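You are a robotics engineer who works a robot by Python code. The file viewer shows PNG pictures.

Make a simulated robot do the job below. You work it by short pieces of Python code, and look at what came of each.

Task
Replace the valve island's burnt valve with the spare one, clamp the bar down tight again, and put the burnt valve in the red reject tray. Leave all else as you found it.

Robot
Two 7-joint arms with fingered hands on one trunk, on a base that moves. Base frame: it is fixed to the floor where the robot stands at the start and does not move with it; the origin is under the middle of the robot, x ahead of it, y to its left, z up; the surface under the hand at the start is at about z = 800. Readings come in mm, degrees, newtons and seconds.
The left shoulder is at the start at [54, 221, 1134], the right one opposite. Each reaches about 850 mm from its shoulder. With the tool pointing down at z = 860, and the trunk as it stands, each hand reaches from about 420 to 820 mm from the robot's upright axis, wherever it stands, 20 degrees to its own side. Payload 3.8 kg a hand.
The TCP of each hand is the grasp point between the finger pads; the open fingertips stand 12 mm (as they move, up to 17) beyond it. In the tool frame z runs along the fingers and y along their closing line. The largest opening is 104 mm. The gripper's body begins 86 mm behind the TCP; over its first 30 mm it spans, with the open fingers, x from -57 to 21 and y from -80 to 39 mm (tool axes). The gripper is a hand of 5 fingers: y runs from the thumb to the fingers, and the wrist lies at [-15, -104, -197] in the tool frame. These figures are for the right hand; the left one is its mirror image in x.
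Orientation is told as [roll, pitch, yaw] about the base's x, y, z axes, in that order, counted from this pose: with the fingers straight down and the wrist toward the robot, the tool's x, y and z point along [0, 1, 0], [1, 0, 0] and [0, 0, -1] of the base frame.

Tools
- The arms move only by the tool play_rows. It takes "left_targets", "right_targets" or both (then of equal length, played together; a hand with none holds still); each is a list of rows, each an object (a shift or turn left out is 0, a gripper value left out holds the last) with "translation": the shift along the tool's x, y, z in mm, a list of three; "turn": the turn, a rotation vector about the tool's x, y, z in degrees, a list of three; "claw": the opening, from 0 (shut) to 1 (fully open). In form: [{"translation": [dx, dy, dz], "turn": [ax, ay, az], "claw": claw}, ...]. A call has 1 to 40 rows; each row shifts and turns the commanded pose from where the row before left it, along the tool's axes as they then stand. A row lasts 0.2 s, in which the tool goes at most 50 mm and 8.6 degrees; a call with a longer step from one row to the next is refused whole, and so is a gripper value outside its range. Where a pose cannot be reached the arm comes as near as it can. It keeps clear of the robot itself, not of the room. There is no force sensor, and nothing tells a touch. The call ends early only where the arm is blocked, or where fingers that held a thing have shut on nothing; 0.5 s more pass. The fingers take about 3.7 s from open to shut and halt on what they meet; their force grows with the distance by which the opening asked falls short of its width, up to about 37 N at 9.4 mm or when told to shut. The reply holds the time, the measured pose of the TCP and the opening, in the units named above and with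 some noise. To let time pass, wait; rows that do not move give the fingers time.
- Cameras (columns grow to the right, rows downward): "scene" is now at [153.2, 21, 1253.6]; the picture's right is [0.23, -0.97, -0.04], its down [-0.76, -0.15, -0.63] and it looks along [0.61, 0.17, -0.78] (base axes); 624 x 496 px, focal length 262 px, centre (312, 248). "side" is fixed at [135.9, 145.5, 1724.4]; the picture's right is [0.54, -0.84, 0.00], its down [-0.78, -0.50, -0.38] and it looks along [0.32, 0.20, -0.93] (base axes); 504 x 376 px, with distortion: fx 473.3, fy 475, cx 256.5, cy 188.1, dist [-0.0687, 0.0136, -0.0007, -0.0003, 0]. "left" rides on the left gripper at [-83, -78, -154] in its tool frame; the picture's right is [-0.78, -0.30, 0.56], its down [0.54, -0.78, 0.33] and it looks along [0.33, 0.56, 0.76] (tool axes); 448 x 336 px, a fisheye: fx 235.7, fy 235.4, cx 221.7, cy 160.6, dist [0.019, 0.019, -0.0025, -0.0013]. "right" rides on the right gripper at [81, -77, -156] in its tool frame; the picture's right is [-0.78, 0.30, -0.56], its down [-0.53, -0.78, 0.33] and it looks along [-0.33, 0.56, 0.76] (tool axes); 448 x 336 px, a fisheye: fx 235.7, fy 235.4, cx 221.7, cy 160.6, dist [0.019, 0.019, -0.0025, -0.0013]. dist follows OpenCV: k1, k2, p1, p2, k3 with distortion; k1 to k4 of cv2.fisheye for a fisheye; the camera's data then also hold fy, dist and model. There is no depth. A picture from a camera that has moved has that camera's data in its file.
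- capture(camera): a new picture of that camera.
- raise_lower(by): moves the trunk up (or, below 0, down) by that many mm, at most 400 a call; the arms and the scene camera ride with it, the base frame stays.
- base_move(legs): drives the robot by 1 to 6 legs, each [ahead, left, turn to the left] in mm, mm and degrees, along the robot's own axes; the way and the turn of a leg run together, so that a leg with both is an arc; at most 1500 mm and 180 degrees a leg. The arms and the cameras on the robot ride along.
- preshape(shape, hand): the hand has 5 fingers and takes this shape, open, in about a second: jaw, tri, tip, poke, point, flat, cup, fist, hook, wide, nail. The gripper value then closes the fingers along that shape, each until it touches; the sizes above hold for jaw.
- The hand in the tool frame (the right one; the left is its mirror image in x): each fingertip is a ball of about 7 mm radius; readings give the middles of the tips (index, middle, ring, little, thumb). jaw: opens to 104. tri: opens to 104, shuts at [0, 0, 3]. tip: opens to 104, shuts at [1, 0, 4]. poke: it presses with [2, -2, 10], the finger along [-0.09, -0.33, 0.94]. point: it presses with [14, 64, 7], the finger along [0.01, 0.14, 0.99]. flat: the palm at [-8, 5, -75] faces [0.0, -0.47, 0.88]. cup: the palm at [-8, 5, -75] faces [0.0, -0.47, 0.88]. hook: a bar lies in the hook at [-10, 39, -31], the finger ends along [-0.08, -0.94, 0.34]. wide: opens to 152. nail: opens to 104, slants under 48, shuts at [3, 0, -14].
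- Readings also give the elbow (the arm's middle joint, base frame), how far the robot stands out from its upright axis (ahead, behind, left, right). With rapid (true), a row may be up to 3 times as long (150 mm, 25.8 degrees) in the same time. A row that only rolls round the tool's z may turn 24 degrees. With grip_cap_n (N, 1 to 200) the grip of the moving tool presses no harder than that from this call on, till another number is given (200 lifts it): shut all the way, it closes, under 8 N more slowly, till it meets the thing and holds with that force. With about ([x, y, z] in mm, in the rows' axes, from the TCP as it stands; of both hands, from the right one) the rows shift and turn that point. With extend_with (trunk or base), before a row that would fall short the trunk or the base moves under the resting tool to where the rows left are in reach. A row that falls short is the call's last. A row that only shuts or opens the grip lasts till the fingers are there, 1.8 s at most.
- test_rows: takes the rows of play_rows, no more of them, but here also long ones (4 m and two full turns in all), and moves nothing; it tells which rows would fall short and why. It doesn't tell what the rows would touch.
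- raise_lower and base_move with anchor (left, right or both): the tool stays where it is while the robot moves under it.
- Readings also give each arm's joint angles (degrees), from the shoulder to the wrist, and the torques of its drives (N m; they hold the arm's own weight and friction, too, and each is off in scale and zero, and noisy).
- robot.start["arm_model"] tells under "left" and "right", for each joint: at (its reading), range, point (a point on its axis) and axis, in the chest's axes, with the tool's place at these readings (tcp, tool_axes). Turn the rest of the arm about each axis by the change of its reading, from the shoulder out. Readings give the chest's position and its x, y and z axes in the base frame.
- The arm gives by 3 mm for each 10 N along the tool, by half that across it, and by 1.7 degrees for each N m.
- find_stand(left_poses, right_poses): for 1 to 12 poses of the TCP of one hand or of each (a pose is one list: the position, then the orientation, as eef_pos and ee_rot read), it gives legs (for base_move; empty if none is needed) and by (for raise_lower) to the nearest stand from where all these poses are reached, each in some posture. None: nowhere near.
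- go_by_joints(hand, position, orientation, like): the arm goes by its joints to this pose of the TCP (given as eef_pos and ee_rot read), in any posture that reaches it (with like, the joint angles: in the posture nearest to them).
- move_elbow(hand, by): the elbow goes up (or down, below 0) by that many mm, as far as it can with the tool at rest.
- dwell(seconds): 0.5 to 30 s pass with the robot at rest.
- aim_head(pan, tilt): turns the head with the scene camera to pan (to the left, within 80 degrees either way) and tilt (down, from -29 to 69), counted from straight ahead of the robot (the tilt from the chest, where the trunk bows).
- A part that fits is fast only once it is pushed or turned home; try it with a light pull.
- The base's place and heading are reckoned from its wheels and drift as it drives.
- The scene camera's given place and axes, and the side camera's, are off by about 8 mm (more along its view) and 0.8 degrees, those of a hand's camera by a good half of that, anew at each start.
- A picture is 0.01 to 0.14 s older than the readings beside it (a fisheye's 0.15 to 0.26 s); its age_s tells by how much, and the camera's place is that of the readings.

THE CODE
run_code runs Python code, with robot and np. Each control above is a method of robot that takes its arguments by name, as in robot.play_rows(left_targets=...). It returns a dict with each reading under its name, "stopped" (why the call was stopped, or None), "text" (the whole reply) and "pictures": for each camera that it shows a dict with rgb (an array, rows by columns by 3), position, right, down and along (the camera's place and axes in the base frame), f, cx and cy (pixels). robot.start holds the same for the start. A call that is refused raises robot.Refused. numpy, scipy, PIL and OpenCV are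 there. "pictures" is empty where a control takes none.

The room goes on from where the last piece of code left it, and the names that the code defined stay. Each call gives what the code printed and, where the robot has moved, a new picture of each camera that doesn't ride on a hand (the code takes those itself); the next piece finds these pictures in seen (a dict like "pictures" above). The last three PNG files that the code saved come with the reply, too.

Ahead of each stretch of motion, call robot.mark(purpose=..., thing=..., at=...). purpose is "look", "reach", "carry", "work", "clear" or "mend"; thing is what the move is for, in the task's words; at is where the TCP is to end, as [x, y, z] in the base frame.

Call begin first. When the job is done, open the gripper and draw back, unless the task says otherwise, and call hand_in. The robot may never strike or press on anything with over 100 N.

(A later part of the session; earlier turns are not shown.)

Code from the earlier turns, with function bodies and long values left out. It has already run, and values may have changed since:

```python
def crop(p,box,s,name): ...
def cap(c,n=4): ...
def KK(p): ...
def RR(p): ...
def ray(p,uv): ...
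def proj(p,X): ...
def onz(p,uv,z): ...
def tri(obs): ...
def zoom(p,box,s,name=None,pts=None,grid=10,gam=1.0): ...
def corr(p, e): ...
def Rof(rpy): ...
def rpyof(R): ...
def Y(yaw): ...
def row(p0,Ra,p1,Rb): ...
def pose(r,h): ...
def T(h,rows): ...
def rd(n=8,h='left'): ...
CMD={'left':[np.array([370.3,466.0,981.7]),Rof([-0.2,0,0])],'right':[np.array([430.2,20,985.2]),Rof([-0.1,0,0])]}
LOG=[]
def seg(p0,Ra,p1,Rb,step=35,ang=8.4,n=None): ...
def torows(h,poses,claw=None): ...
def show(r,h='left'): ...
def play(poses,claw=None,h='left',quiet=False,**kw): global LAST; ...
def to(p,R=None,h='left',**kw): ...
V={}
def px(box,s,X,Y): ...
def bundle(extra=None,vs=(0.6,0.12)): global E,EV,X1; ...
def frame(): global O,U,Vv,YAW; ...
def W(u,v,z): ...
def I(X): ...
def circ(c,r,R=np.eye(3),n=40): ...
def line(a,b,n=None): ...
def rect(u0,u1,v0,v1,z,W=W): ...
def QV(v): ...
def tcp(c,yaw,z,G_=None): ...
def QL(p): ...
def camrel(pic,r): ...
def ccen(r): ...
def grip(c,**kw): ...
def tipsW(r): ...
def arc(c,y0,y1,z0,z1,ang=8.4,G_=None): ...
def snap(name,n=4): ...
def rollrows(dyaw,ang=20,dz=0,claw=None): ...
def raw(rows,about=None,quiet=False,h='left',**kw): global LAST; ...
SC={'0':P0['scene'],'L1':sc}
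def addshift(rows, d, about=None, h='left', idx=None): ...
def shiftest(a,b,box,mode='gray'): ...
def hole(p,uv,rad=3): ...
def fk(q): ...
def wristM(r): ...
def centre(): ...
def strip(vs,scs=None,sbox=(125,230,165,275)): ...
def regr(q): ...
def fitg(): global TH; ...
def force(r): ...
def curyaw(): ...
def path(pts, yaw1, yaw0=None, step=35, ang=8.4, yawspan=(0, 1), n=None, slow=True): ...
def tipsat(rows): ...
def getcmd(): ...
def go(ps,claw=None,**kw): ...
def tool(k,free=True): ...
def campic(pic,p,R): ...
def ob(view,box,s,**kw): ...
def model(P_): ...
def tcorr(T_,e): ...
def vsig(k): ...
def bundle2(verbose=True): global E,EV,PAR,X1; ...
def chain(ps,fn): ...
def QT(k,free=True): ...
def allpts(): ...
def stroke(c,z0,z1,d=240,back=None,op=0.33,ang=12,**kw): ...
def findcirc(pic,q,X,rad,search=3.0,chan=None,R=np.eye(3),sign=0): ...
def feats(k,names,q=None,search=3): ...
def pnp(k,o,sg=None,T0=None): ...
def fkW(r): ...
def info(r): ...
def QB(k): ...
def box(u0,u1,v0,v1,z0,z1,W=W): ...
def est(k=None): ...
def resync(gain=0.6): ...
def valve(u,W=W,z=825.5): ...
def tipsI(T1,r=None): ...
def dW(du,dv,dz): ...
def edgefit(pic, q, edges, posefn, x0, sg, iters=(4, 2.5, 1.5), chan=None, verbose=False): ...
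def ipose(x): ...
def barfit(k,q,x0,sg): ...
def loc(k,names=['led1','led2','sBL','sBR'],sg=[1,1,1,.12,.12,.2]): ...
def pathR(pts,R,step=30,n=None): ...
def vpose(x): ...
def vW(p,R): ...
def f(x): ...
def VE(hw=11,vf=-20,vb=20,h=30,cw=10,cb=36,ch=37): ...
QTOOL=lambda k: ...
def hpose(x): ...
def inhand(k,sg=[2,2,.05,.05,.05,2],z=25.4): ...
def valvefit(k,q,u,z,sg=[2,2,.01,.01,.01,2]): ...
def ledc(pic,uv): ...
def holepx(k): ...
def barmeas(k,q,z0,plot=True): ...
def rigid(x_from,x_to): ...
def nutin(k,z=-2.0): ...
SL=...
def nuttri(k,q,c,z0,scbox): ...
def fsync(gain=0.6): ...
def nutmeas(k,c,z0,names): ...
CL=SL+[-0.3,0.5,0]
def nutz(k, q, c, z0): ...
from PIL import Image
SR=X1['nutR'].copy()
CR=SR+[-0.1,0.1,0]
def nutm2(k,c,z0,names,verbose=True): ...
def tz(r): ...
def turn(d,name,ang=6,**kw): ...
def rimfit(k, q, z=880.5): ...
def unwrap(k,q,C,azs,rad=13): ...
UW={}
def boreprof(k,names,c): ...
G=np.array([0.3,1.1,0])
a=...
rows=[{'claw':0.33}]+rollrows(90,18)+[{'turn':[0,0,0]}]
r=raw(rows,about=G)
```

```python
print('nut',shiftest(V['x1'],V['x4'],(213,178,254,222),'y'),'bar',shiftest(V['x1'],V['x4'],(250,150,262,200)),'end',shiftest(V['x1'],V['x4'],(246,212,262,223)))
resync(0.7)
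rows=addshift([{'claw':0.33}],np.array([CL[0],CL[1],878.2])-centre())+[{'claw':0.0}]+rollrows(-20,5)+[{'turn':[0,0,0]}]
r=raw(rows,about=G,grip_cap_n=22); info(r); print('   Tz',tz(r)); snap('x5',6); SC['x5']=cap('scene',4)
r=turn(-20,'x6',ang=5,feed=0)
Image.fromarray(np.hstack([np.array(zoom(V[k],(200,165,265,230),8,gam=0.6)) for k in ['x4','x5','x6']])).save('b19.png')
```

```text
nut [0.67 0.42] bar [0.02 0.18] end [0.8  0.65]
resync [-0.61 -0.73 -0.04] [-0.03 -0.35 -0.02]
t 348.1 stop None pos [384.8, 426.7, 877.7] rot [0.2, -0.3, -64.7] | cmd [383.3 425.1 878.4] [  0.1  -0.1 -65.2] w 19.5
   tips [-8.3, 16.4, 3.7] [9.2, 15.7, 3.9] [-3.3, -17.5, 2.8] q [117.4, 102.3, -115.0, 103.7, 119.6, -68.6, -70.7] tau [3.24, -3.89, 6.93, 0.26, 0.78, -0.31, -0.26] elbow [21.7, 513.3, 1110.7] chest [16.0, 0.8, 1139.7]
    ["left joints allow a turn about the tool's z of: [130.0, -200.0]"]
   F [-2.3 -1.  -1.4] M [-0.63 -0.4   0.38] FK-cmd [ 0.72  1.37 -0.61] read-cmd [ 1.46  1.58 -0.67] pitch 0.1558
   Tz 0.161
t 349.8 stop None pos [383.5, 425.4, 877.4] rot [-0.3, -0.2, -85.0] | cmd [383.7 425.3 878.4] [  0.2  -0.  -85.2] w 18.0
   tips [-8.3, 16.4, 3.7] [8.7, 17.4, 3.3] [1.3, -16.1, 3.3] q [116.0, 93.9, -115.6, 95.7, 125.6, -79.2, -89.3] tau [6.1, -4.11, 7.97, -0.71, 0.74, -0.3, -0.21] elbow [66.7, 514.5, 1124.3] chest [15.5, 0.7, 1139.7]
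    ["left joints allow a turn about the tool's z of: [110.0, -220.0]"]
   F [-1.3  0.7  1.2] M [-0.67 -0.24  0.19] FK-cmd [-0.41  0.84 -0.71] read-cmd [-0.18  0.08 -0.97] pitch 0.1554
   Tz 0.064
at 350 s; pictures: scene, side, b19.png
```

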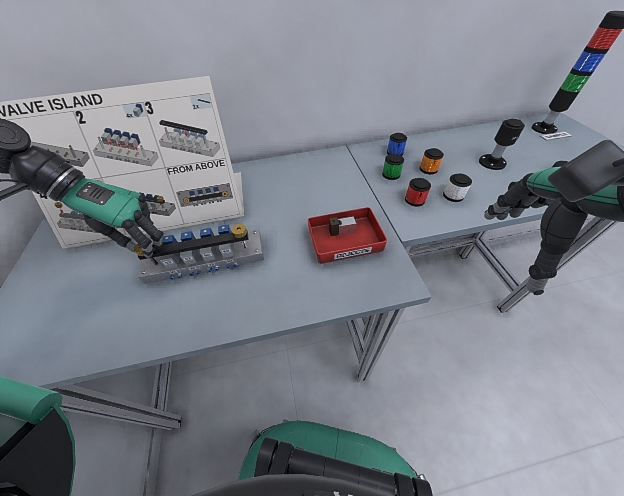

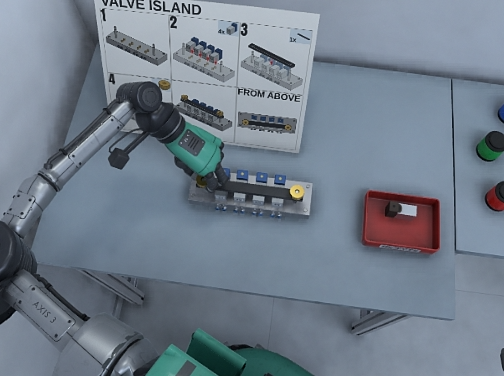

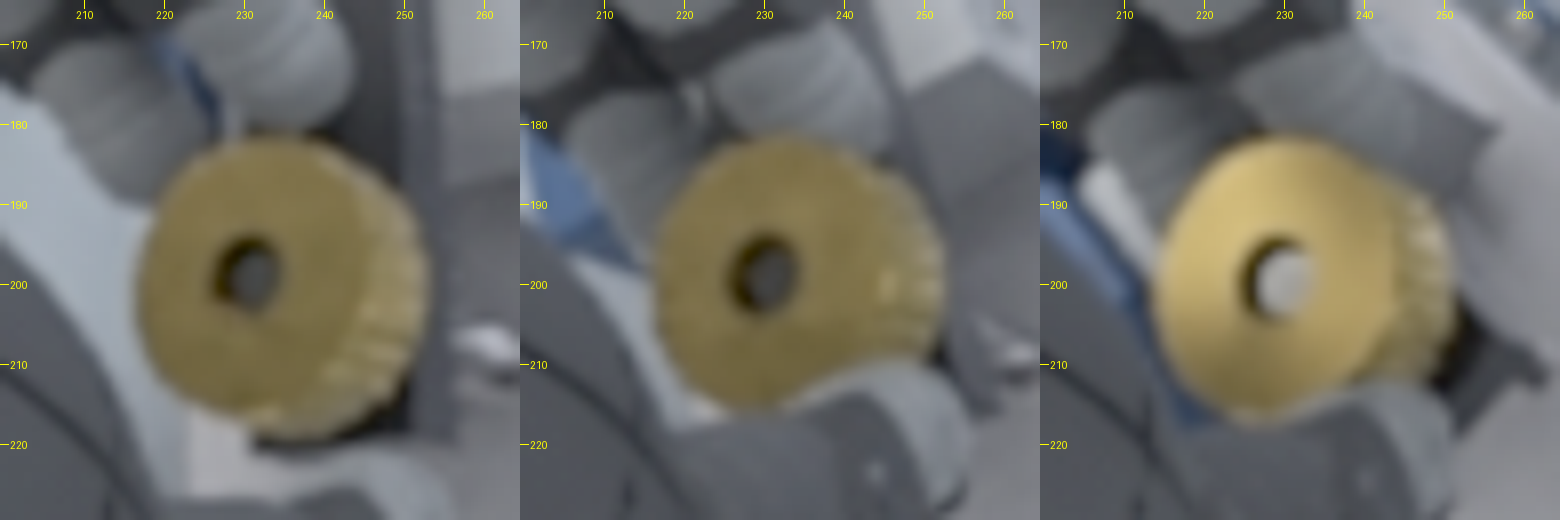

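```python
r=raw(rollrows(-28,7),about=G); info(r); print('   Tz',tz(r)); snap('x7',6); SC['x7']=cap('scene',4)
LAST=r=robot.dwell(seconds=0.5); show(r); info(r); print('   Tz',tz(r)); snap('x8',6); SC['x8']=cap('scene',4)
Image.fromarray(np.hstack([np.array(zoom(V[k],(200,165,265,230),8,gam=0.6)) for k in ['3','x7','x8']])).save('b20.png')
```

```text
t 351.4 stop None pos [384.6, 425.4, 878.8] rot [0.0, -0.3, -113.1] | cmd [384.2 425.4 878.4] [   0.1    0.  -113.2] w 18.0
   tips [-8.3, 16.4, 3.7] [8.7, 17.4, 3.3] [1.3, -16.1, 3.3] q [112.7, 83.5, -114.7, 87.7, 126.9, -92.6, -112.0] tau [8.56, -2.62, 7.78, -0.81, 0.75, -0.48, -0.27] elbow [117.1, 508.1, 1136.4] chest [15.6, 0.8, 1139.7]
    ["left joints allow a turn about the tool's z of: [80.0, -250.0]"]
   F [-0.5  0.5  1.7] M [-0.8  -0.11  0.17] FK-cmd [ 0.06  1.38 -0.37] read-cmd [0.37 0.02 0.43] pitch 0.1554
   Tz 0.121
t 351.9 stop None pos [384.8, 425.2, 878.7] rot [0.0, -0.3, -113.0] | cmd [384.2 425.4 878.4] [   0.1    0.  -113.2] w 18.6
   tips [-8.3, 16.4, 3.7] [8.0, 16.4, 2.3] [0.0, -16.7, 3.2] q [112.7, 83.5, -114.7, 87.7, 126.9, -92.5, -111.9] tau [8.0, -2.81, 7.63, -1.07, 0.58, -0.56, -0.24] elbow [117.1, 508.1, 1136.4] chest [15.7, 0.7, 1139.7]
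   F [-0.9  1.1  1.2] M [-0.67 -0.24  0.23] FK-cmd [ 0.49  1.23 -0.44] read-cmd [ 0.57 -0.18  0.33] pitch 0.1555
   Tz 0.103
at 352 s; pictures: scene, side, b20.png
```

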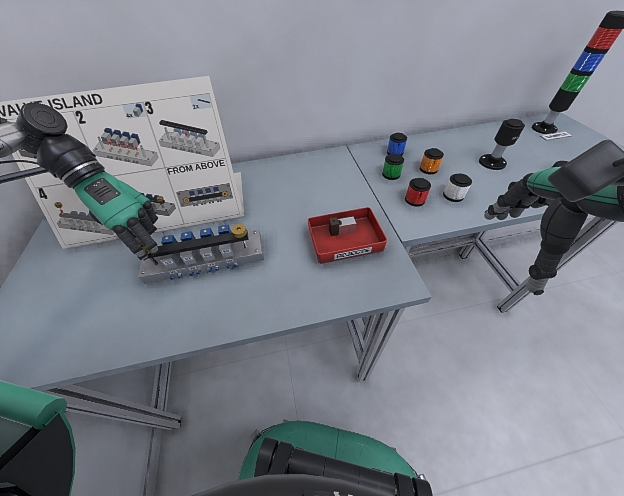

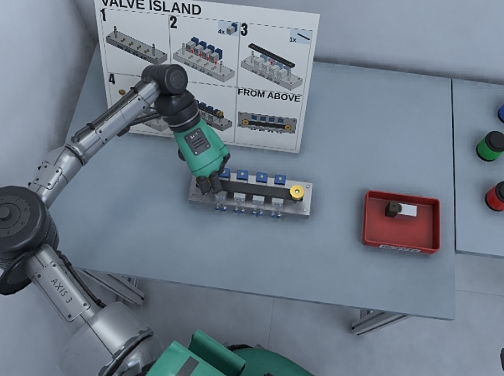

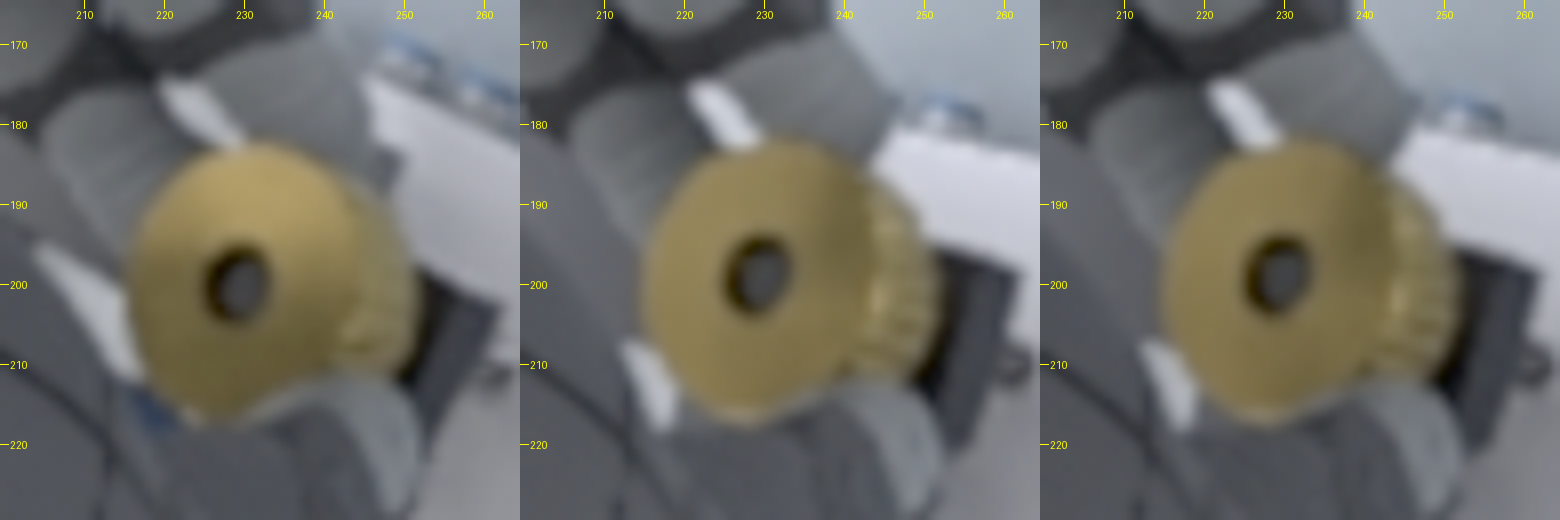

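```python
for i,k in enumerate(['y1','y2','y3']):
    r=turn(-4,k,ang=4,feed=0,grip_cap_n=30)
ks=['x8','y1','y2','y3']
Image.fromarray(np.hstack([np.array(zoom(V[k],(228,178,262,226),12,gam=0.7)) for k in ks])).save('b21.png')
ims=[];azs=np.arange(70,170,0.5)
for k in ks:
    q=QT(k,False); C,a=rimfit(k,q); print(k,C-SL,a%360,rpyof(tool(k,False)[1]))
    u=unwrap(k,q,C,azs); UW[k]=u; ims.append(np.clip((u-20)*2.6,0,255))
Image.fromarray(np.vstack(ims).astype(np.uint8)).resize((len(azs)*6,55*4*3),Image.BICUBIC).save('a21.png')
```

```text
t 352.6 stop None pos [385.0, 425.4, 878.9] rot [0.0, -0.3, -116.6] | cmd [384.3 425.4 878.4] [   0.1    0.1 -117.2] w 17.6
   tips [-8.3, 16.4, 3.7] [8.0, 16.4, 2.3] [-1.4, -17.0, 3.2] q [112.3, 82.2, -114.5, 86.9, 126.6, -94.2, -114.6] tau [8.78, -3.03, 8.55, -1.74, 0.8, -0.76, -0.29] elbow [122.2, 507.2, 1137.2] chest [15.7, 0.9, 1139.7]
    ["left joints allow a turn about the tool's z of: [80.0, -250.0]"]
   F [-0.7  1.6  4.2] M [-0.97 -0.26  0.31] FK-cmd [ 0.66  1.23 -0.1 ] read-cmd [0.69 0.04 0.53] pitch 0.1556
   Tz 0.192
t 353.2 stop None pos [385.2, 425.5, 878.1] rot [0.0, -0.2, -121.0] | cmd [384.4 425.3 878.4] [   0.1    0.1 -121.2] w 17.1
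   tips [-8.3, 16.4, 3.7] [8.0, 16.4, 2.3] [-1.4, -17.0, 3.2] q [116.2, 80.5, -119.4, 86.4, 126.6, -95.4, -118.2] tau [8.7, -3.49, 8.29, -0.96, 0.77, -1.15, -0.28] elbow [127.5, 505.2, 1143.4] chest [16.2, 0.9, 1139.9]
    ["left joints allow a turn about the tool's z of: [70.0, -260.0]"]
   F [-2.2  1.   4.3] M [-1.15 -0.5   0.48] FK-cmd [ 0.73  0.85 -0.68] read-cmd [ 0.81  0.16 -0.27] pitch 0.1559
   Tz 0.248
t 353.7 stop None pos [385.2, 425.4, 878.1] rot [0.0, -0.2, -124.7] | cmd [384.5 425.3 878.4] [   0.1    0.1 -125.2] w 17.1
   tips [-8.3, 16.4, 3.7] [8.0, 16.4, 2.3] [-1.4, -17.0, 3.2] q [115.7, 79.4, -119.1, 85.9, 126.1, -96.9, -121.0] tau [9.07, -3.53, 8.23, -1.47, 0.76, -1.31, -0.22] elbow [135.3, 504.3, 1144.8] chest [16.2, 0.9, 1139.9]
    ["left joints allow a turn about the tool's z of: [70.0, -260.0]"]
   F [-2.4  1.5  5.1] M [-1.26 -0.6   0.48] FK-cmd [ 0.7   0.72 -0.39] read-cmd [ 0.74  0.08 -0.27] pitch 0.1559
   Tz 0.204
x8 [ 0.51 -2.78 -0.15] 111.12748530767502 [  -0.02   -0.29 -113.02]
y1 [ 0.66 -2.52 -0.15] 107.54943459610443 [   0.02   -0.29 -116.59]
y2 [ 0.48 -2.32 -0.15] 103.05888781686458 [  -0.02   -0.22 -120.95]
y3 [ 0.14 -2.52 -0.15] 99.37051864108041 [   0.03   -0.24 -124.73]
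at 354 s; pictures: scene, side, b21.png, a21.png
```

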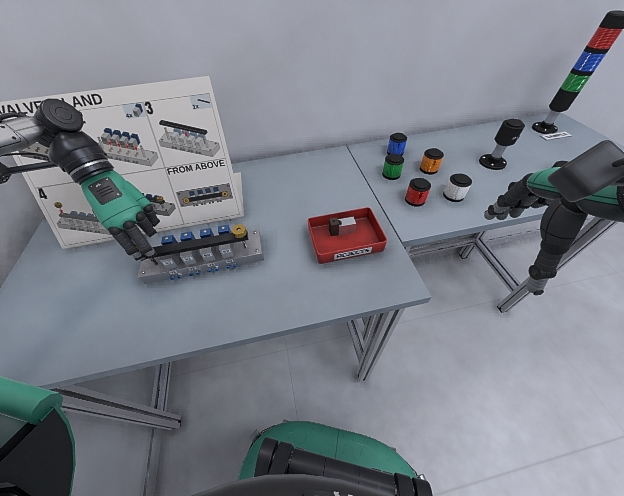

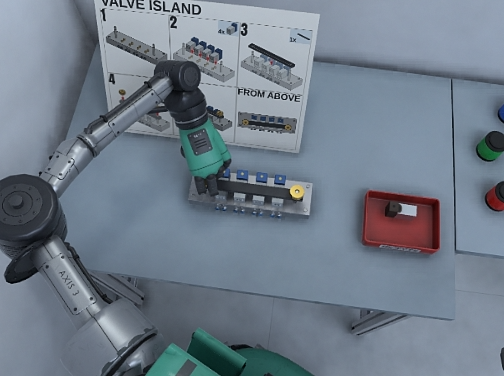

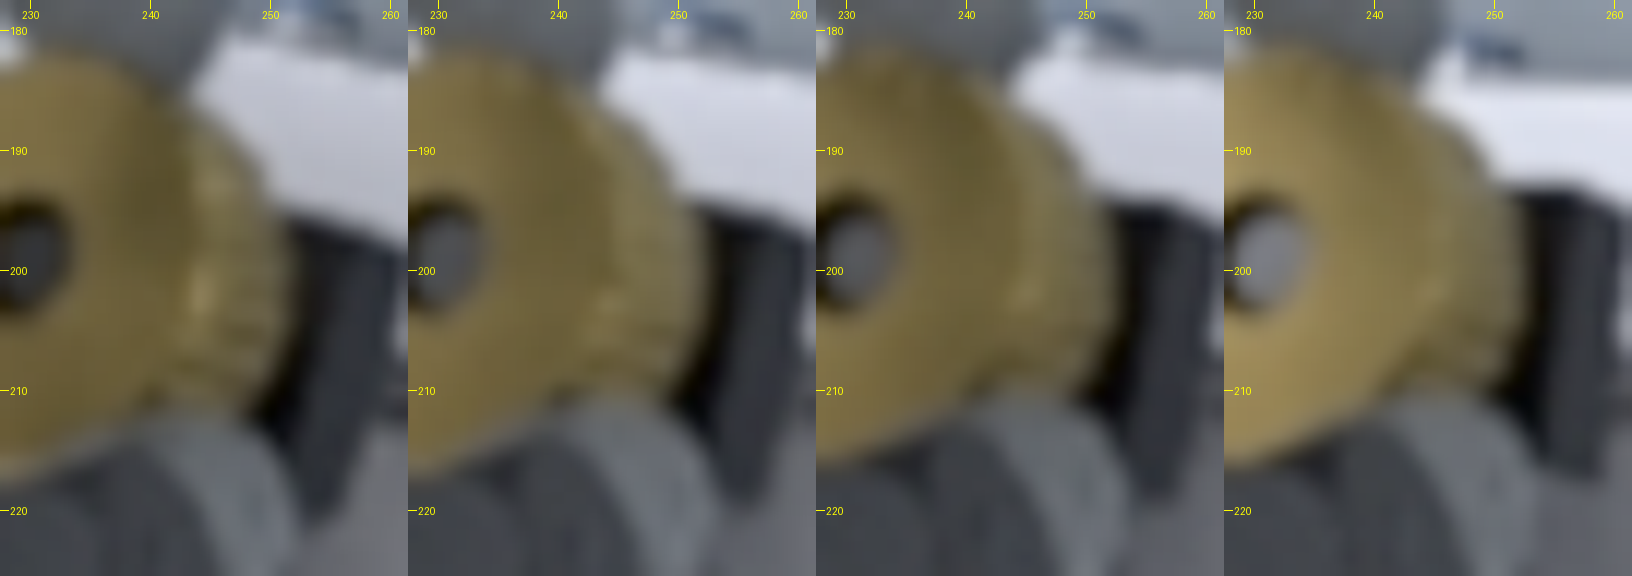

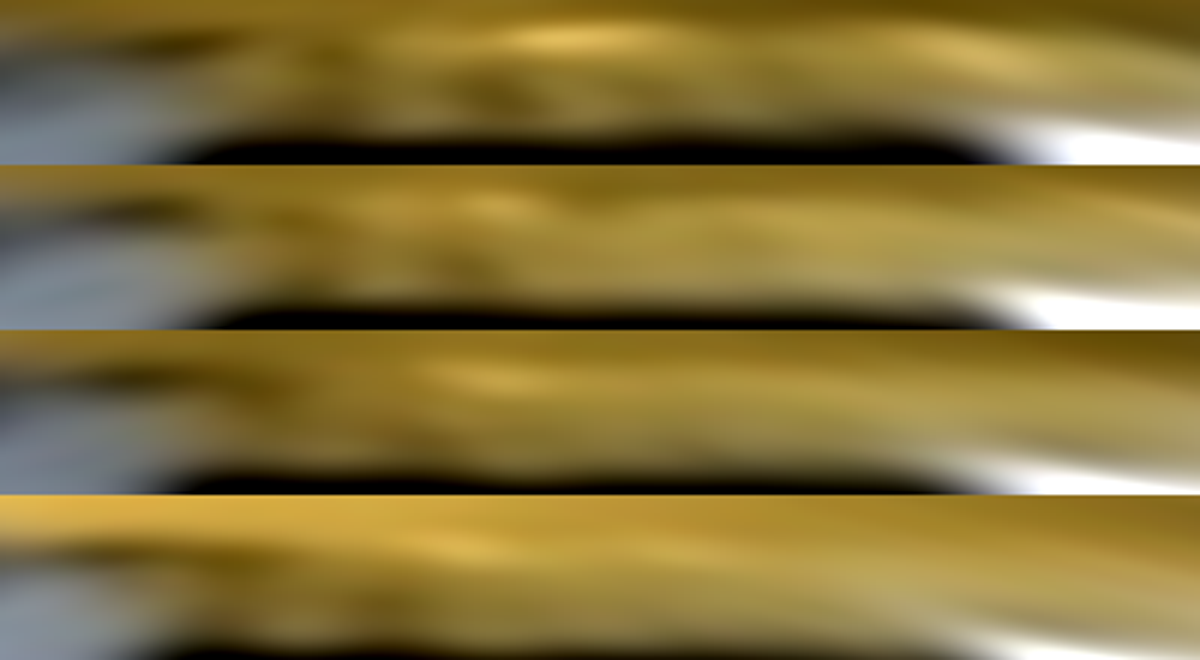

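```python
for i,k in enumerate(['y4','y5','y6']):
    r=turn(-10,k,ang=5,feed=0)
    if np.linalg.norm(force(r))>14: break
ks=[k for k in ['y3','y4','y5','y6'] if k in V]
Image.fromarray(np.hstack([np.array(zoom(V[k],(202,168,262,228),7,gam=0.7)) for k in ks])).save('b22.png')
print(shiftest(SC['0'],SC[k],(135,264,170,285)),shiftest(SC['0'],SC[k],(215,252,265,272)),shiftest(SC['0'],SC[k],(305,225,390,265)))
```

```text
t 354.5 stop None pos [386.5, 424.5, 878.2] rot [0.1, -0.2, -134.8] | cmd [384.6 425.2 878.4] [   0.1    0.1 -135.2] w 16.7
   tips [-8.3, 16.4, 3.7] [8.1, 16.1, 2.6] [-1.4, -17.0, 3.2] q [114.5, 76.5, -118.4, 85.0, 124.0, -100.5, -128.4] tau [8.63, -2.17, 6.86, -2.23, -0.05, -1.77, -0.22] elbow [147.6, 497.5, 1147.3] chest [15.7, -0.5, 1140.3]
    ["left joints allow a turn about the tool's z of: [60.0, -270.0]"]
   F [-4.   4.3  3.4] M [-0.99 -1.16  0.9 ] FK-cmd [ 1.16 -1.1   0.2 ] read-cmd [ 1.86 -0.74 -0.17] pitch 0.1559
   Tz 0.31
t 355.3 stop None pos [387.0, 422.6, 878.3] rot [0.1, -0.1, -144.7] | cmd [384.8 425.1 878.4] [   0.1    0.1 -145.2] w 16.9
   tips [-8.6, 17.9, 4.5] [8.1, 16.1, 2.6] [-2.1, -17.2, 3.2] q [113.6, 74.2, -117.8, 85.0, 121.1, -103.6, -135.4] tau [9.1, -1.75, 6.84, -2.86, -0.47, -1.81, -0.28] elbow [158.6, 493.9, 1146.9] chest [15.4, -0.6, 1140.3]
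    ["left joints allow a turn about the tool's z of: [50.0, -280.0]"]
   F [-3.1  5.9  3.5] M [-0.88 -1.3   1.08] FK-cmd [ 1.01 -1.33 -0.14] read-cmd [ 2.2  -2.52 -0.07] pitch 0.1556
   Tz 0.407
t 356.0 stop None pos [385.2, 424.7, 878.1] rot [0.0, 0.0, -154.5] | cmd [384.9 425.  878.4] [   0.1    0.1 -155.2] w 16.9
   tips [-8.8, 16.6, 3.7] [8.1, 16.1, 2.6] [-5.6, -16.7, 3.0] q [115.8, 72.3, -120.3, 86.0, 118.5, -106.0, -142.5] tau [9.87, -2.39, 6.74, -2.54, -0.71, -1.67, -0.37] elbow [165.3, 491.4, 1151.6] chest [16.7, -0.2, 1139.0]
    ["left joints allow a turn about the tool's z of: [40.0, -290.0]"]
   F [-1.9  6.   3.1] M [-0.8  -1.26  1.16] FK-cmd [ 1.24 -0.75  0.88] read-cmd [ 0.26 -0.28 -0.28] pitch 0.1572
   Tz 0.505
[-0.57 -0.12] [-0.53 -0.45] [ 0.17 -0.41]
at 356 s; pictures: scene, side, b22.png
```

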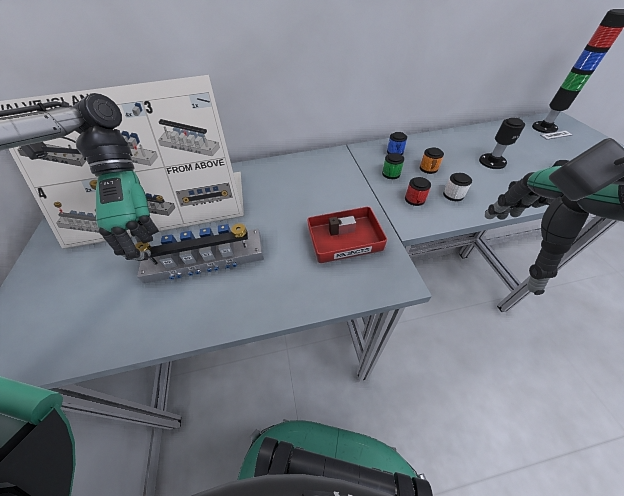

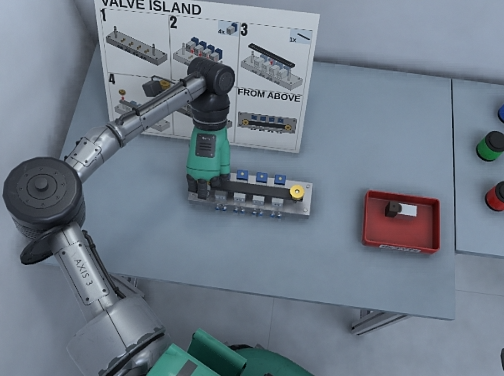

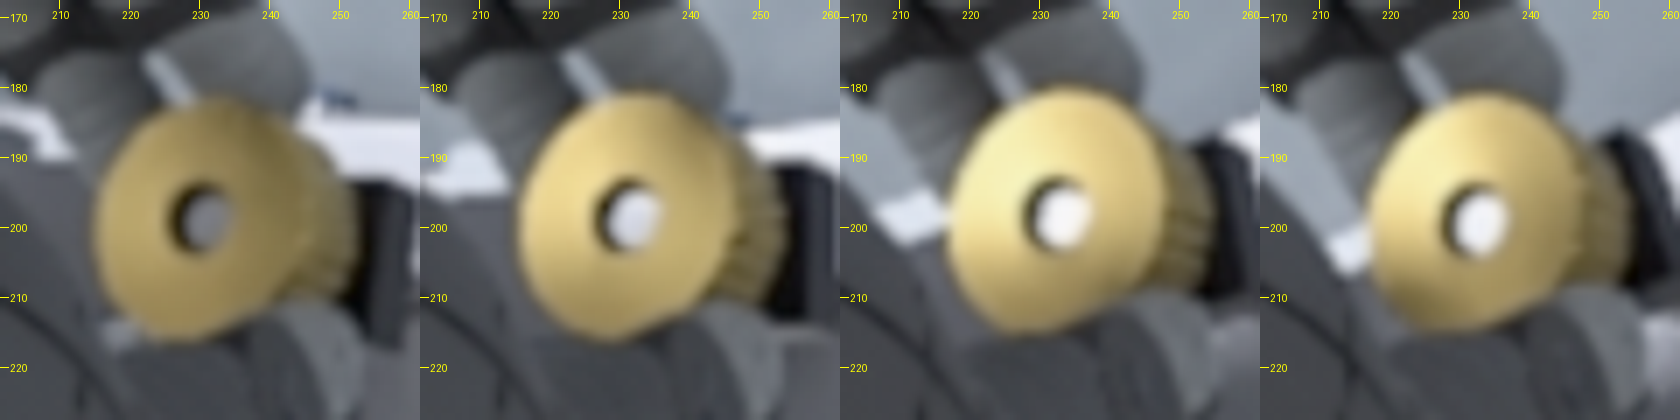

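```python
r=turn(-8,'y7',ang=4,feed=0)
LAST=r=robot.dwell(seconds=0.5); show(r); info(r); print('   Tz',tz(r)); snap('y8',6); SC['y8']=cap('scene',4)
ks=['y5','y6','y7','y8']
Image.fromarray(np.hstack([np.array(zoom(V[k],(202,168,262,228),7,gam=0.7)) for k in ks])).save('b23.png')
ims=[];azs=np.arange(20,130,0.5)
for k in ['y3','y4']+ks:
    q=QT(k,False); C,a=rimfit(k,q); print(k,C-SL,a%360,rpyof(tool(k,False)[1]))
    u=unwrap(k,q,C,azs); UW[k]=u; ims.append(np.clip((u-20)*2.6,0,255))
Image.fromarray(np.vstack(ims).astype(np.uint8)).resize((len(azs)*6,55*6*3),Image.BICUBIC).save('a23.png')
```

```text
t 357.1 stop None pos [384.5, 427.1, 879.0] rot [-0.2, 0.0, -162.5] | cmd [385.  424.9 878.4] [   0.1    0.1 -163.2] w 16.4
   tips [-10.1, 13.3, 3.2] [8.0, 17.7, 2.9] [-2.9, -16.5, 2.9] q [115.4, 71.4, -119.9, 87.1, 115.0, -108.0, -148.1] tau [11.06, -4.21, 8.05, -0.52, 0.82, -0.34, -0.57] elbow [170.3, 488.8, 1151.0] chest [14.7, 1.1, 1139.5]
    ["left joints allow a turn about the tool's z of: [30.0, -300.0]"]
   F [ 1.8 -2.4  1.8] M [-0.64  0.53  0.07] FK-cmd [-1.88  3.15  0.88] read-cmd [-0.54  2.25  0.62] pitch 0.1564
   Tz 0.34
t 357.6 stop None pos [384.4, 427.3, 879.0] rot [-0.2, 0.0, -162.6] | cmd [385.  424.9 878.4] [   0.1    0.1 -163.2] w 16.9
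   tips [-9.4, 14.1, 2.6] [7.3, 18.0, 3.6] [-2.9, -16.5, 2.9] q [115.5, 71.4, -120.0, 87.1, 115.0, -108.0, -148.2] tau [10.75, -4.33, 8.3, -0.6, 0.99, -0.25, -0.59] elbow [173.5, 490.3, 1152.3] chest [14.6, 1.3, 1139.5]
   F [ 2.  -3.1  1.8] M [-0.65  0.69 -0.03] FK-cmd [-1.8   3.26  0.92] read-cmd [-0.64  2.45  0.62] pitch 0.1563
   Tz 0.328
y3 [ 0.14 -2.52 -0.15] 99.37051864108041 [   0.03   -0.24 -124.73]
y4 [-0.02 -4.   -0.15] 89.17723885678203 [   0.09   -0.2  -134.81]
y5 [-1.29 -3.74 -0.15] 78.88083550535364 [   0.12   -0.09 -144.75]
y6 [-2.54 -1.44 -0.15] 69.20124473607807 [   0.06   -0.08 -154.57]
y7 [-2.72 -1.73 -0.15] 62.55789240315168 [  -0.2    -0.03 -162.52]
y8 [-2.87 -1.38 -0.15] 62.43977269793433 [  -0.19   -0.03 -162.6 ]
at 358 s; pictures: scene, side, b23.png, a23.png
```

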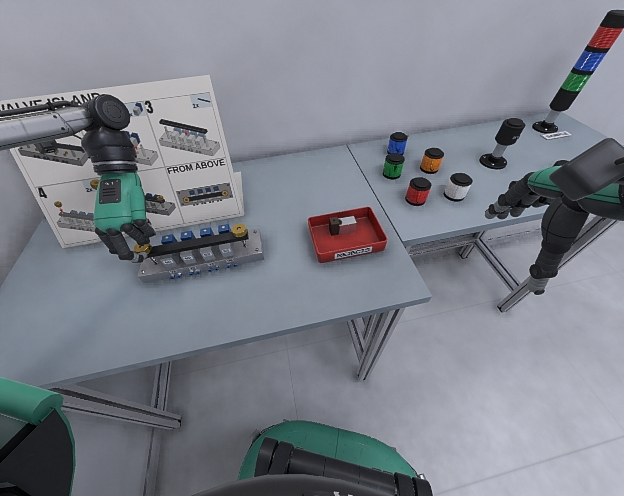

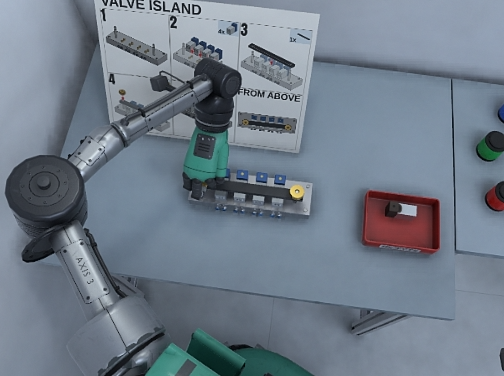

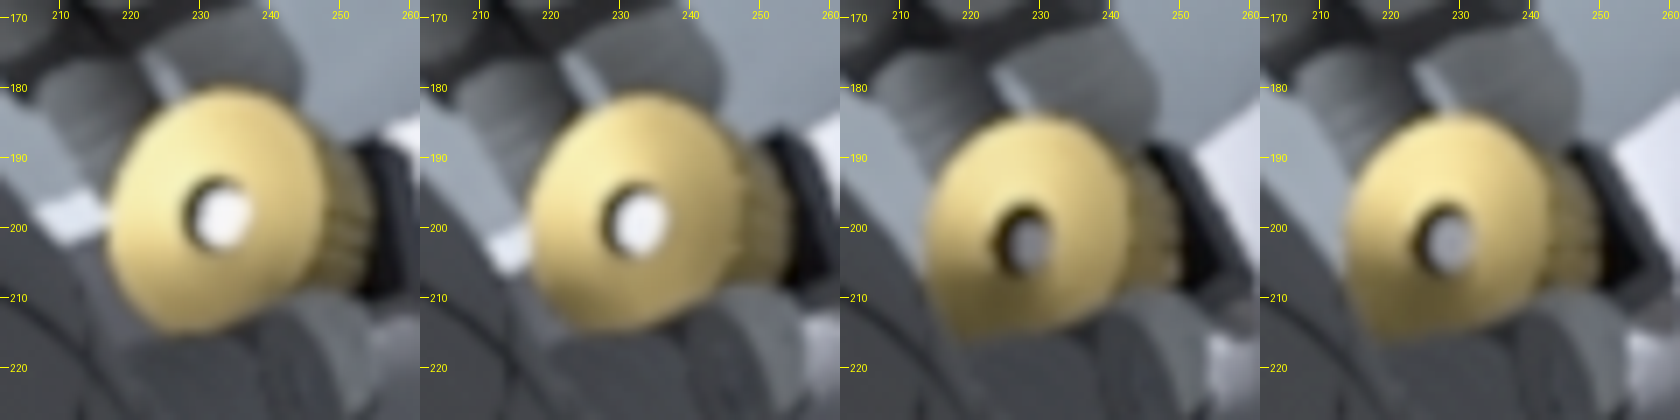

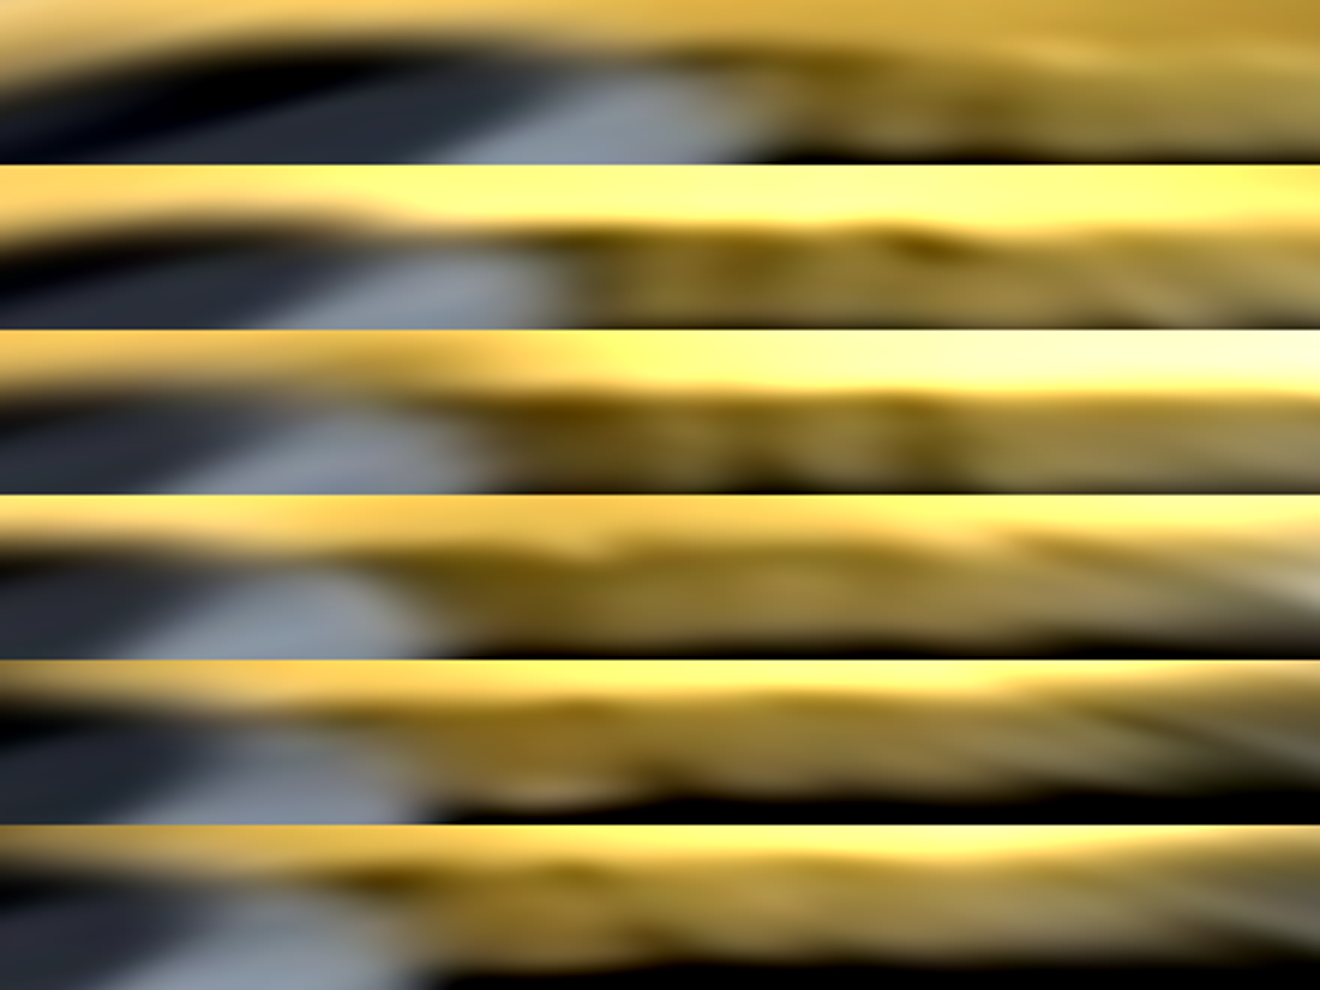

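```python
p0=CMD['left'][0].copy()
ps=[(p0,CMD['left'][1]),(p0+[0,0,9],Y(-163))]
ps=chain(ps,lambda:path([p0+[0,-2,26],W(-50,0,912),W(50,0,912),tcp(CR+dW(-3,0,0),-115,903),tcp(CR,-115,890),tcp(CR,-115,878.6)],-115,yaw0=-163,step=22,yawspan=(0.1,0.85)))
for p,R in ps: print(I(p).round(0),rpyof(R).round(0))
robot.mark(purpose='reach',thing='right clamp nut',at=[float(x) for x in tcp(CR,-115,878.6)])
r=go(ps,0.37)
snap('z1'); SC['z1']=cap('scene',4); print(est()[0],nutin('z1'))
Image.fromarray(V['z1']['rgb']).resize((896,672)).save('a24.png')
Image.fromarray(np.hstack([np.array(zoom(SC[k],(125,230,165,275),12,gam=0.7)) for k in ['0','m1','z1']])).save('c24.png')
```

```text
[-92.   0. 878.] [   0.    0. -163.]
[-92.   0. 887.] [   0.    0. -163.]
[-92.   0. 896.] [   0.    0. -163.]
[-91.  -0. 903.] [   0.    0. -160.]
[-86.  -1. 907.] [   0.    0. -156.]
[-68.  -0. 911.] [   0.    0. -151.]
[-46.   0. 912.] [   0.    0. -147.]
[-22.   0. 912.] [   0.    0. -142.]
[  3.  -0. 912.] [   0.    0. -137.]
[ 28.  -0. 912.] [   0.    0. -133.]
[ 51.   0. 912.] [   0.    0. -128.]
[ 74.   0. 909.] [   0.    0. -124.]
[ 87.   1. 904.] [   0.    0. -119.]
[ 91.   1. 894.] [   0.    0. -115.]
[ 91.   1. 885.] [   0.    0. -115.]
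[ 91.   1. 879.] [   0.    0. -115.]
t 362.0 stop None pos [462.4, 259.3, 879.9] rot [-0.2, -0.1, -114.9] | cmd [461.5 258.2 878.6] [   0.    0. -115.] w 39.4
   tips [-9.2, 25.8, 3.5] [7.5, 26.0, 4.1] [0.0, -27.4, 2.3] q [111.4, 60.0, -116.4, 88.5, 135.0, -77.3, -98.2] tau [11.31, -1.77, 7.58, -1.67, 0.76, 0.02, -0.23] elbow [221.3, 463.5, 1158.8] chest [14.6, 0.3, 1143.3]
    ["left joints allow a turn about the tool's z of: [100.0, -230.0]"]
   F [ 0.3 -0.2 -0.8] M [-0.69  0.11 -0.05] FK-cmd [-0.14  1.1   3.07] read-cmd [0.92 1.08 1.3 ] pitch 0.1537
[462.35 259.05 880.66] (array([231.36, 199.14]), array([-0.76,  0.92, -2.  ]))
at 362 s; pictures: scene, side, a24.png, c24.png
```

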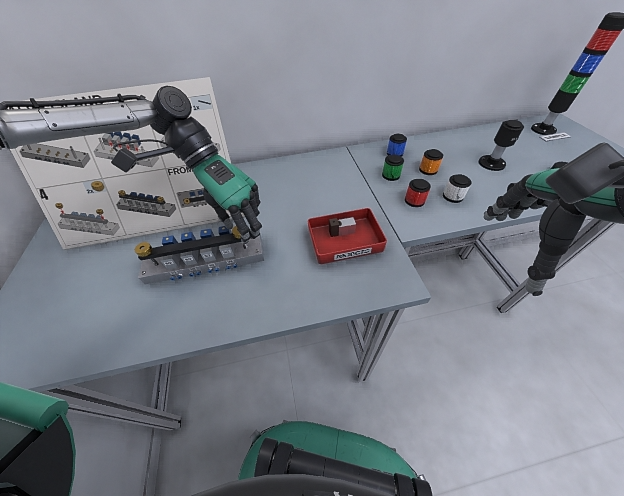

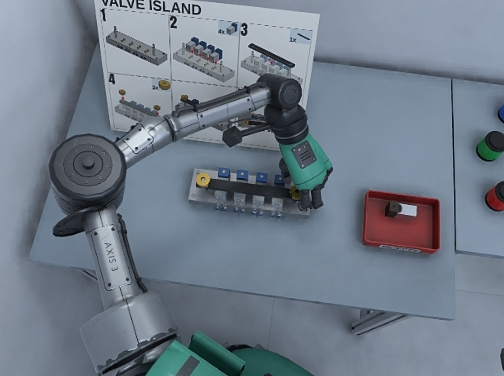

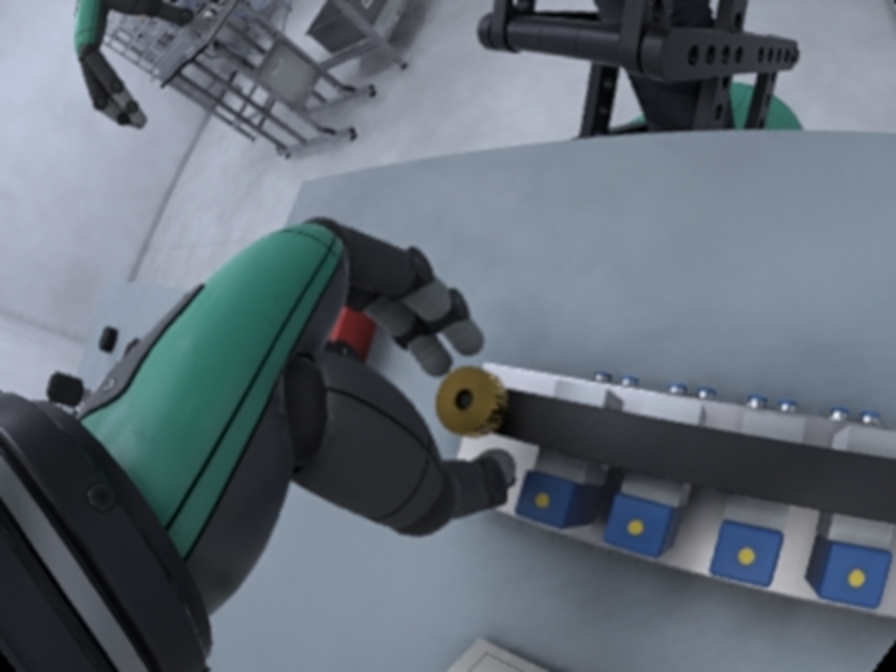

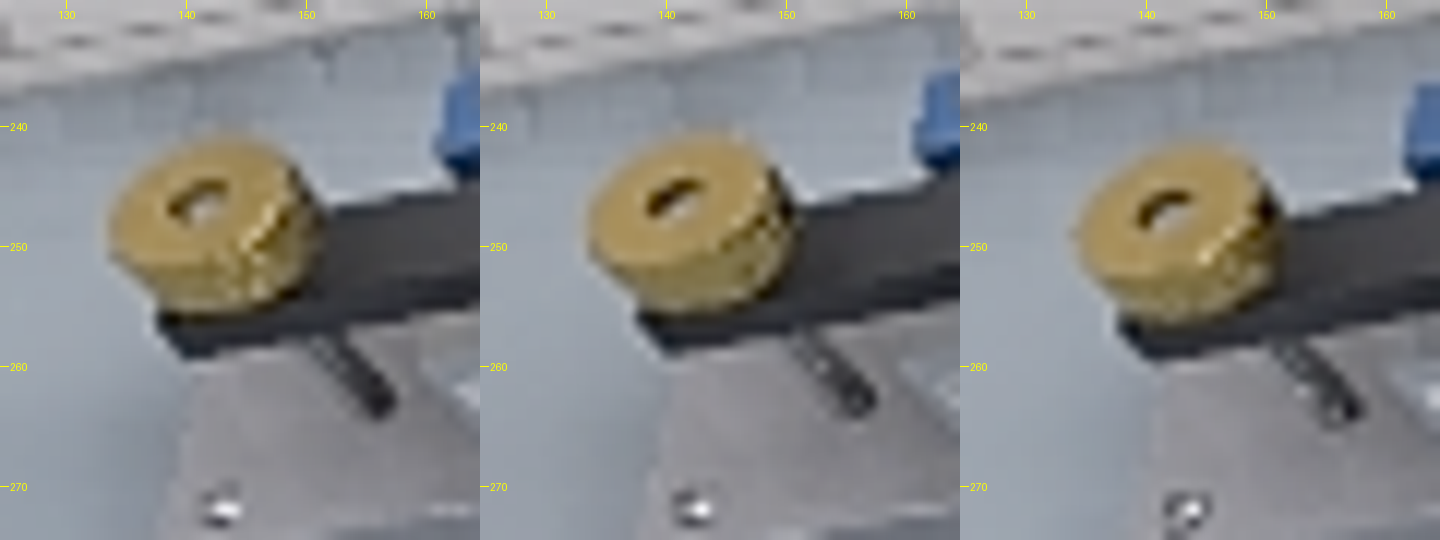

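```python
robot.mark(purpose='work',thing='right clamp nut',at=[461.4,257.1,878.4])
resync(0.8)
rows=addshift([{'claw':0.33}],np.array([CR[0],CR[1],878.3])-centre())+[{'claw':0.0}]+rollrows(-10,5)+[{'turn':[0,0,0]}]
r=raw(rows,about=G,grip_cap_n=29); info(r); print('   Tz',tz(r)); snap('z2',6); SC['z2']=cap('scene',4)
ks=['z2']
for k in ['z3','z4','z5']:
    if tz(r)>0.45 or np.linalg.norm(force(r))>14: break
    r=turn(-10,k,ang=5,feed=0); ks.append(k)
Image.fromarray(np.hstack([np.array(zoom(V[k],(202,168,262,228),7,gam=0.7)) for k in ks])).save('b25.png')
```

```text
resync [0.87 0.84 2.06] [0.04 0.18 0.1 ]
t 364.3 stop None pos [464.1, 259.0, 880.0] rot [0.1, -0.1, -125.0] | cmd [462.4 258.8 880.2] [  -0.1   -0.  -124.9] w 21.6
   tips [-7.8, 18.5, 3.7] [10.1, 17.8, 3.6] [-2.8, -16.4, 2.2] q [109.8, 56.6, -114.9, 85.1, 134.5, -83.1, -106.1] tau [11.34, -1.58, 6.55, -1.19, 0.78, -0.88, -0.19] elbow [235.9, 449.9, 1157.3] chest [14.9, 0.2, 1143.3]
    ["left joints allow a turn about the tool's z of: [90.0, -240.0]"]
   F [-3.   0.7 -0.4] M [-0.92 -0.53  0.38] FK-cmd [0.06 0.02 1.37] read-cmd [ 1.73  0.16 -0.25] pitch 0.1539
   Tz 0.123
t 365.2 stop None pos [464.6, 258.6, 879.9] rot [0.0, 0.0, -134.5] | cmd [462.6 258.8 880.2] [  -0.1   -0.  -134.9] w 20.5
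   tips [-9.1, 19.3, 4.5] [11.0, 16.0, 3.3] [-4.6, -15.0, 2.5] q [110.8, 53.1, -116.2, 82.6, 134.4, -87.9, -113.5] tau [11.41, -1.14, 6.01, -1.33, 0.44, -1.43, -0.22] elbow [249.1, 440.2, 1159.3] chest [15.7, 0.1, 1138.0]
    ["left joints allow a turn about the tool's z of: [80.0, -250.0]"]
   F [-4.3  2.6 -0.3] M [-0.9  -0.92  0.72] FK-cmd [ 0.67  0.04 -1.21] read-cmd [ 2.05 -0.15 -0.35] pitch 0.1569
   Tz 0.248
t 366.0 stop None pos [464.3, 258.0, 879.9] rot [-0.3, -0.1, -144.3] | cmd [462.7 258.6 880.2] [  -0.1   -0.  -144.9] w 20.6
   tips [-9.1, 19.3, 4.5] [10.2, 15.2, 2.8] [-6.4, -14.6, 1.4] q [109.6, 49.9, -115.1, 80.3, 132.5, -92.9, -120.3] tau [13.24, -1.0, 6.2, -1.26, 0.51, -1.45, -0.32] elbow [262.9, 423.6, 1159.9] chest [15.8, 0.0, 1138.0]
    ["left joints allow a turn about the tool's z of: [70.0, -260.0]"]
   F [-3.7  2.5  1.3] M [-1.1  -0.76  0.72] FK-cmd [ 0.51 -1.24 -1.5 ] read-cmd [ 1.59 -0.64 -0.35] pitch 0.157
   Tz 0.351
t 367.1 stop None pos [458.0, 252.2, 881.1] rot [0.0, -0.3, -155.2] | cmd [462.9 258.5 880.2] [  -0.    -0.1 -154.9] w 10.8
   tips [-8.7, 13.7, 3.2] [8.9, 12.1, 2.9] [11.3, 7.9, -7.4] q [109.5, 46.6, -115.9, 79.3, 130.7, -96.8, -128.3] tau [15.01, 3.81, 5.03, -6.22, -2.65, -0.85, -0.07] elbow [270.4, 413.2, 1162.7] chest [14.3, -3.0, 1140.5]
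    ["left joints allow a turn about the tool's z of: [60.0, -270.0]"]
   F [ 6.2 14.  -0.3] M [ 1.62 -1.96  1.32] FK-cmd [-3.15 -7.32  0.21] read-cmd [-4.86 -6.3   0.85] pitch 0.1536
   Tz 0.104
at 367 s; pictures: scene, side, b25.png
```

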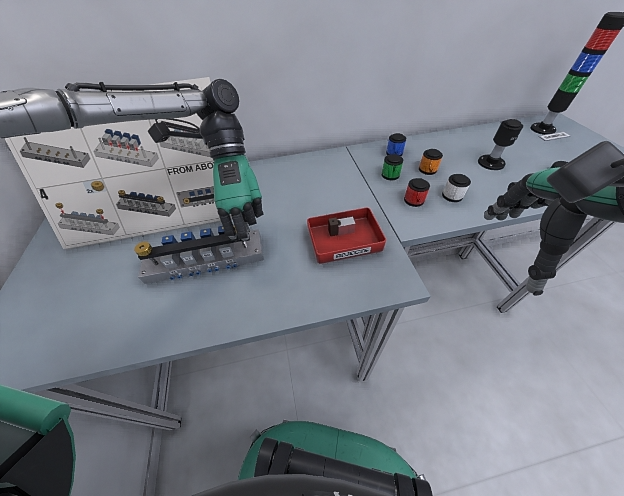

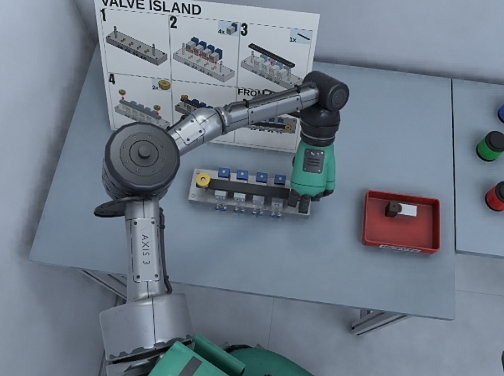

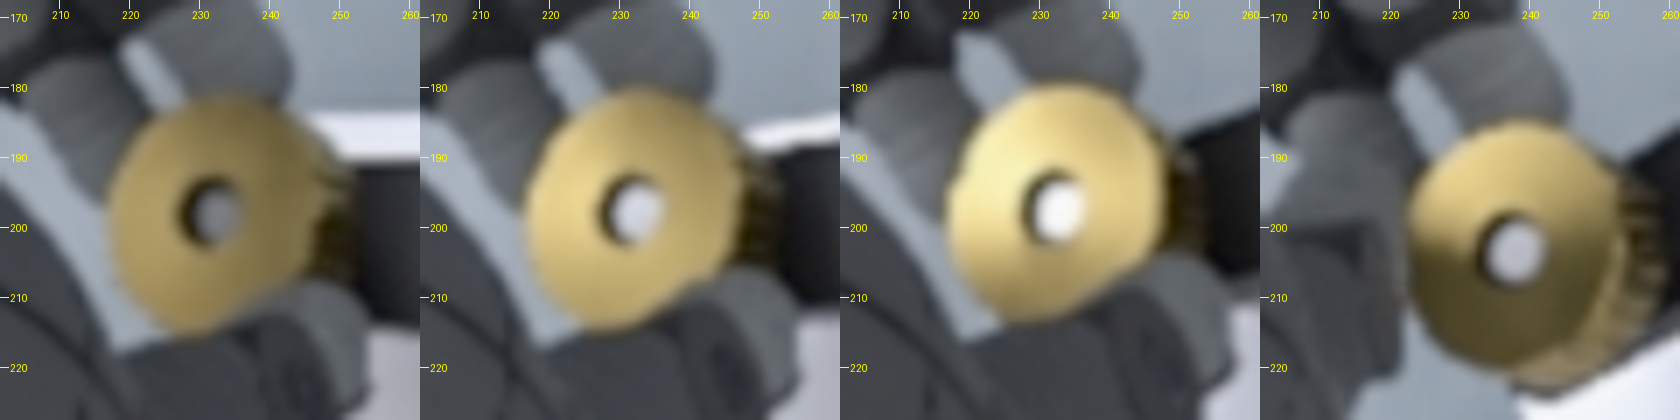

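```python
robot.mark(purpose='mend',thing='right clamp nut',at=[461.4,257.1,877.6])
rows=[{'translation':[2,5,-15]},{'translation':[0,-1,-5],'claw':0.36},{'translation':[-1,-2,0],'turn':[0,0,-5]},{'translation':[-1,-2,1],'turn':[0,0,-5]},{'claw':0.36}]
print(T('left',rows))
r=raw(rows); info(r); print(tz(r))
snap('z6'); SC['z6']=cap('scene',4); print(est()[0])
z,T1,q=nutm2('z6',SR,880.5,['led2','led4','sBR'])
Image.fromarray(V['z6']['rgb']).resize((896,672)).save('a26.png')
print(shiftest(SC['0'],SC['z6'],(135,264,170,285)),shiftest(SC['0'],SC['z6'],(215,252,265,272)),shiftest(SC['0'],SC['z6'],(305,225,390,265)))
```

```text
every row is in reach
t 369.0 stop None pos [462.2, 258.4, 898.3] rot [-0.4, -0.2, -145.0] | cmd [462.7 258.6 899.2] [  -0.1   -0.  -144.9] w 36.5
   tips [-8.8, 26.3, 4.2] [8.2, 24.1, 3.6] [0.1, -26.5, 3.3] q [111.9, 49.9, -115.7, 80.5, 133.5, -94.8, -120.1] tau [13.05, -1.14, 7.05, -2.06, 0.72, -0.36, -0.18] elbow [265.5, 429.1, 1167.7] chest [15.3, -0.2, 1140.3]
    ["left joints allow a turn about the tool's z of: [70.0, -260.0]"]
   F [-0.1  0.1 -0.1] M [-0.74 -0.   -0.02] FK-cmd [-0.18  0.06 -0.61] read-cmd [-0.52 -0.21 -0.95] pitch 0.1554
-0.022
[463.09 258.63 898.44]
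z6 lag 0.0 tool [  1.61   1.12 897.73] fit 0.1 nut top (883.15,)
[-0.    0.05] [ 0.2 -0.1] [0.12 0.18]
at 369 s; pictures: scene, side, a26.png
```

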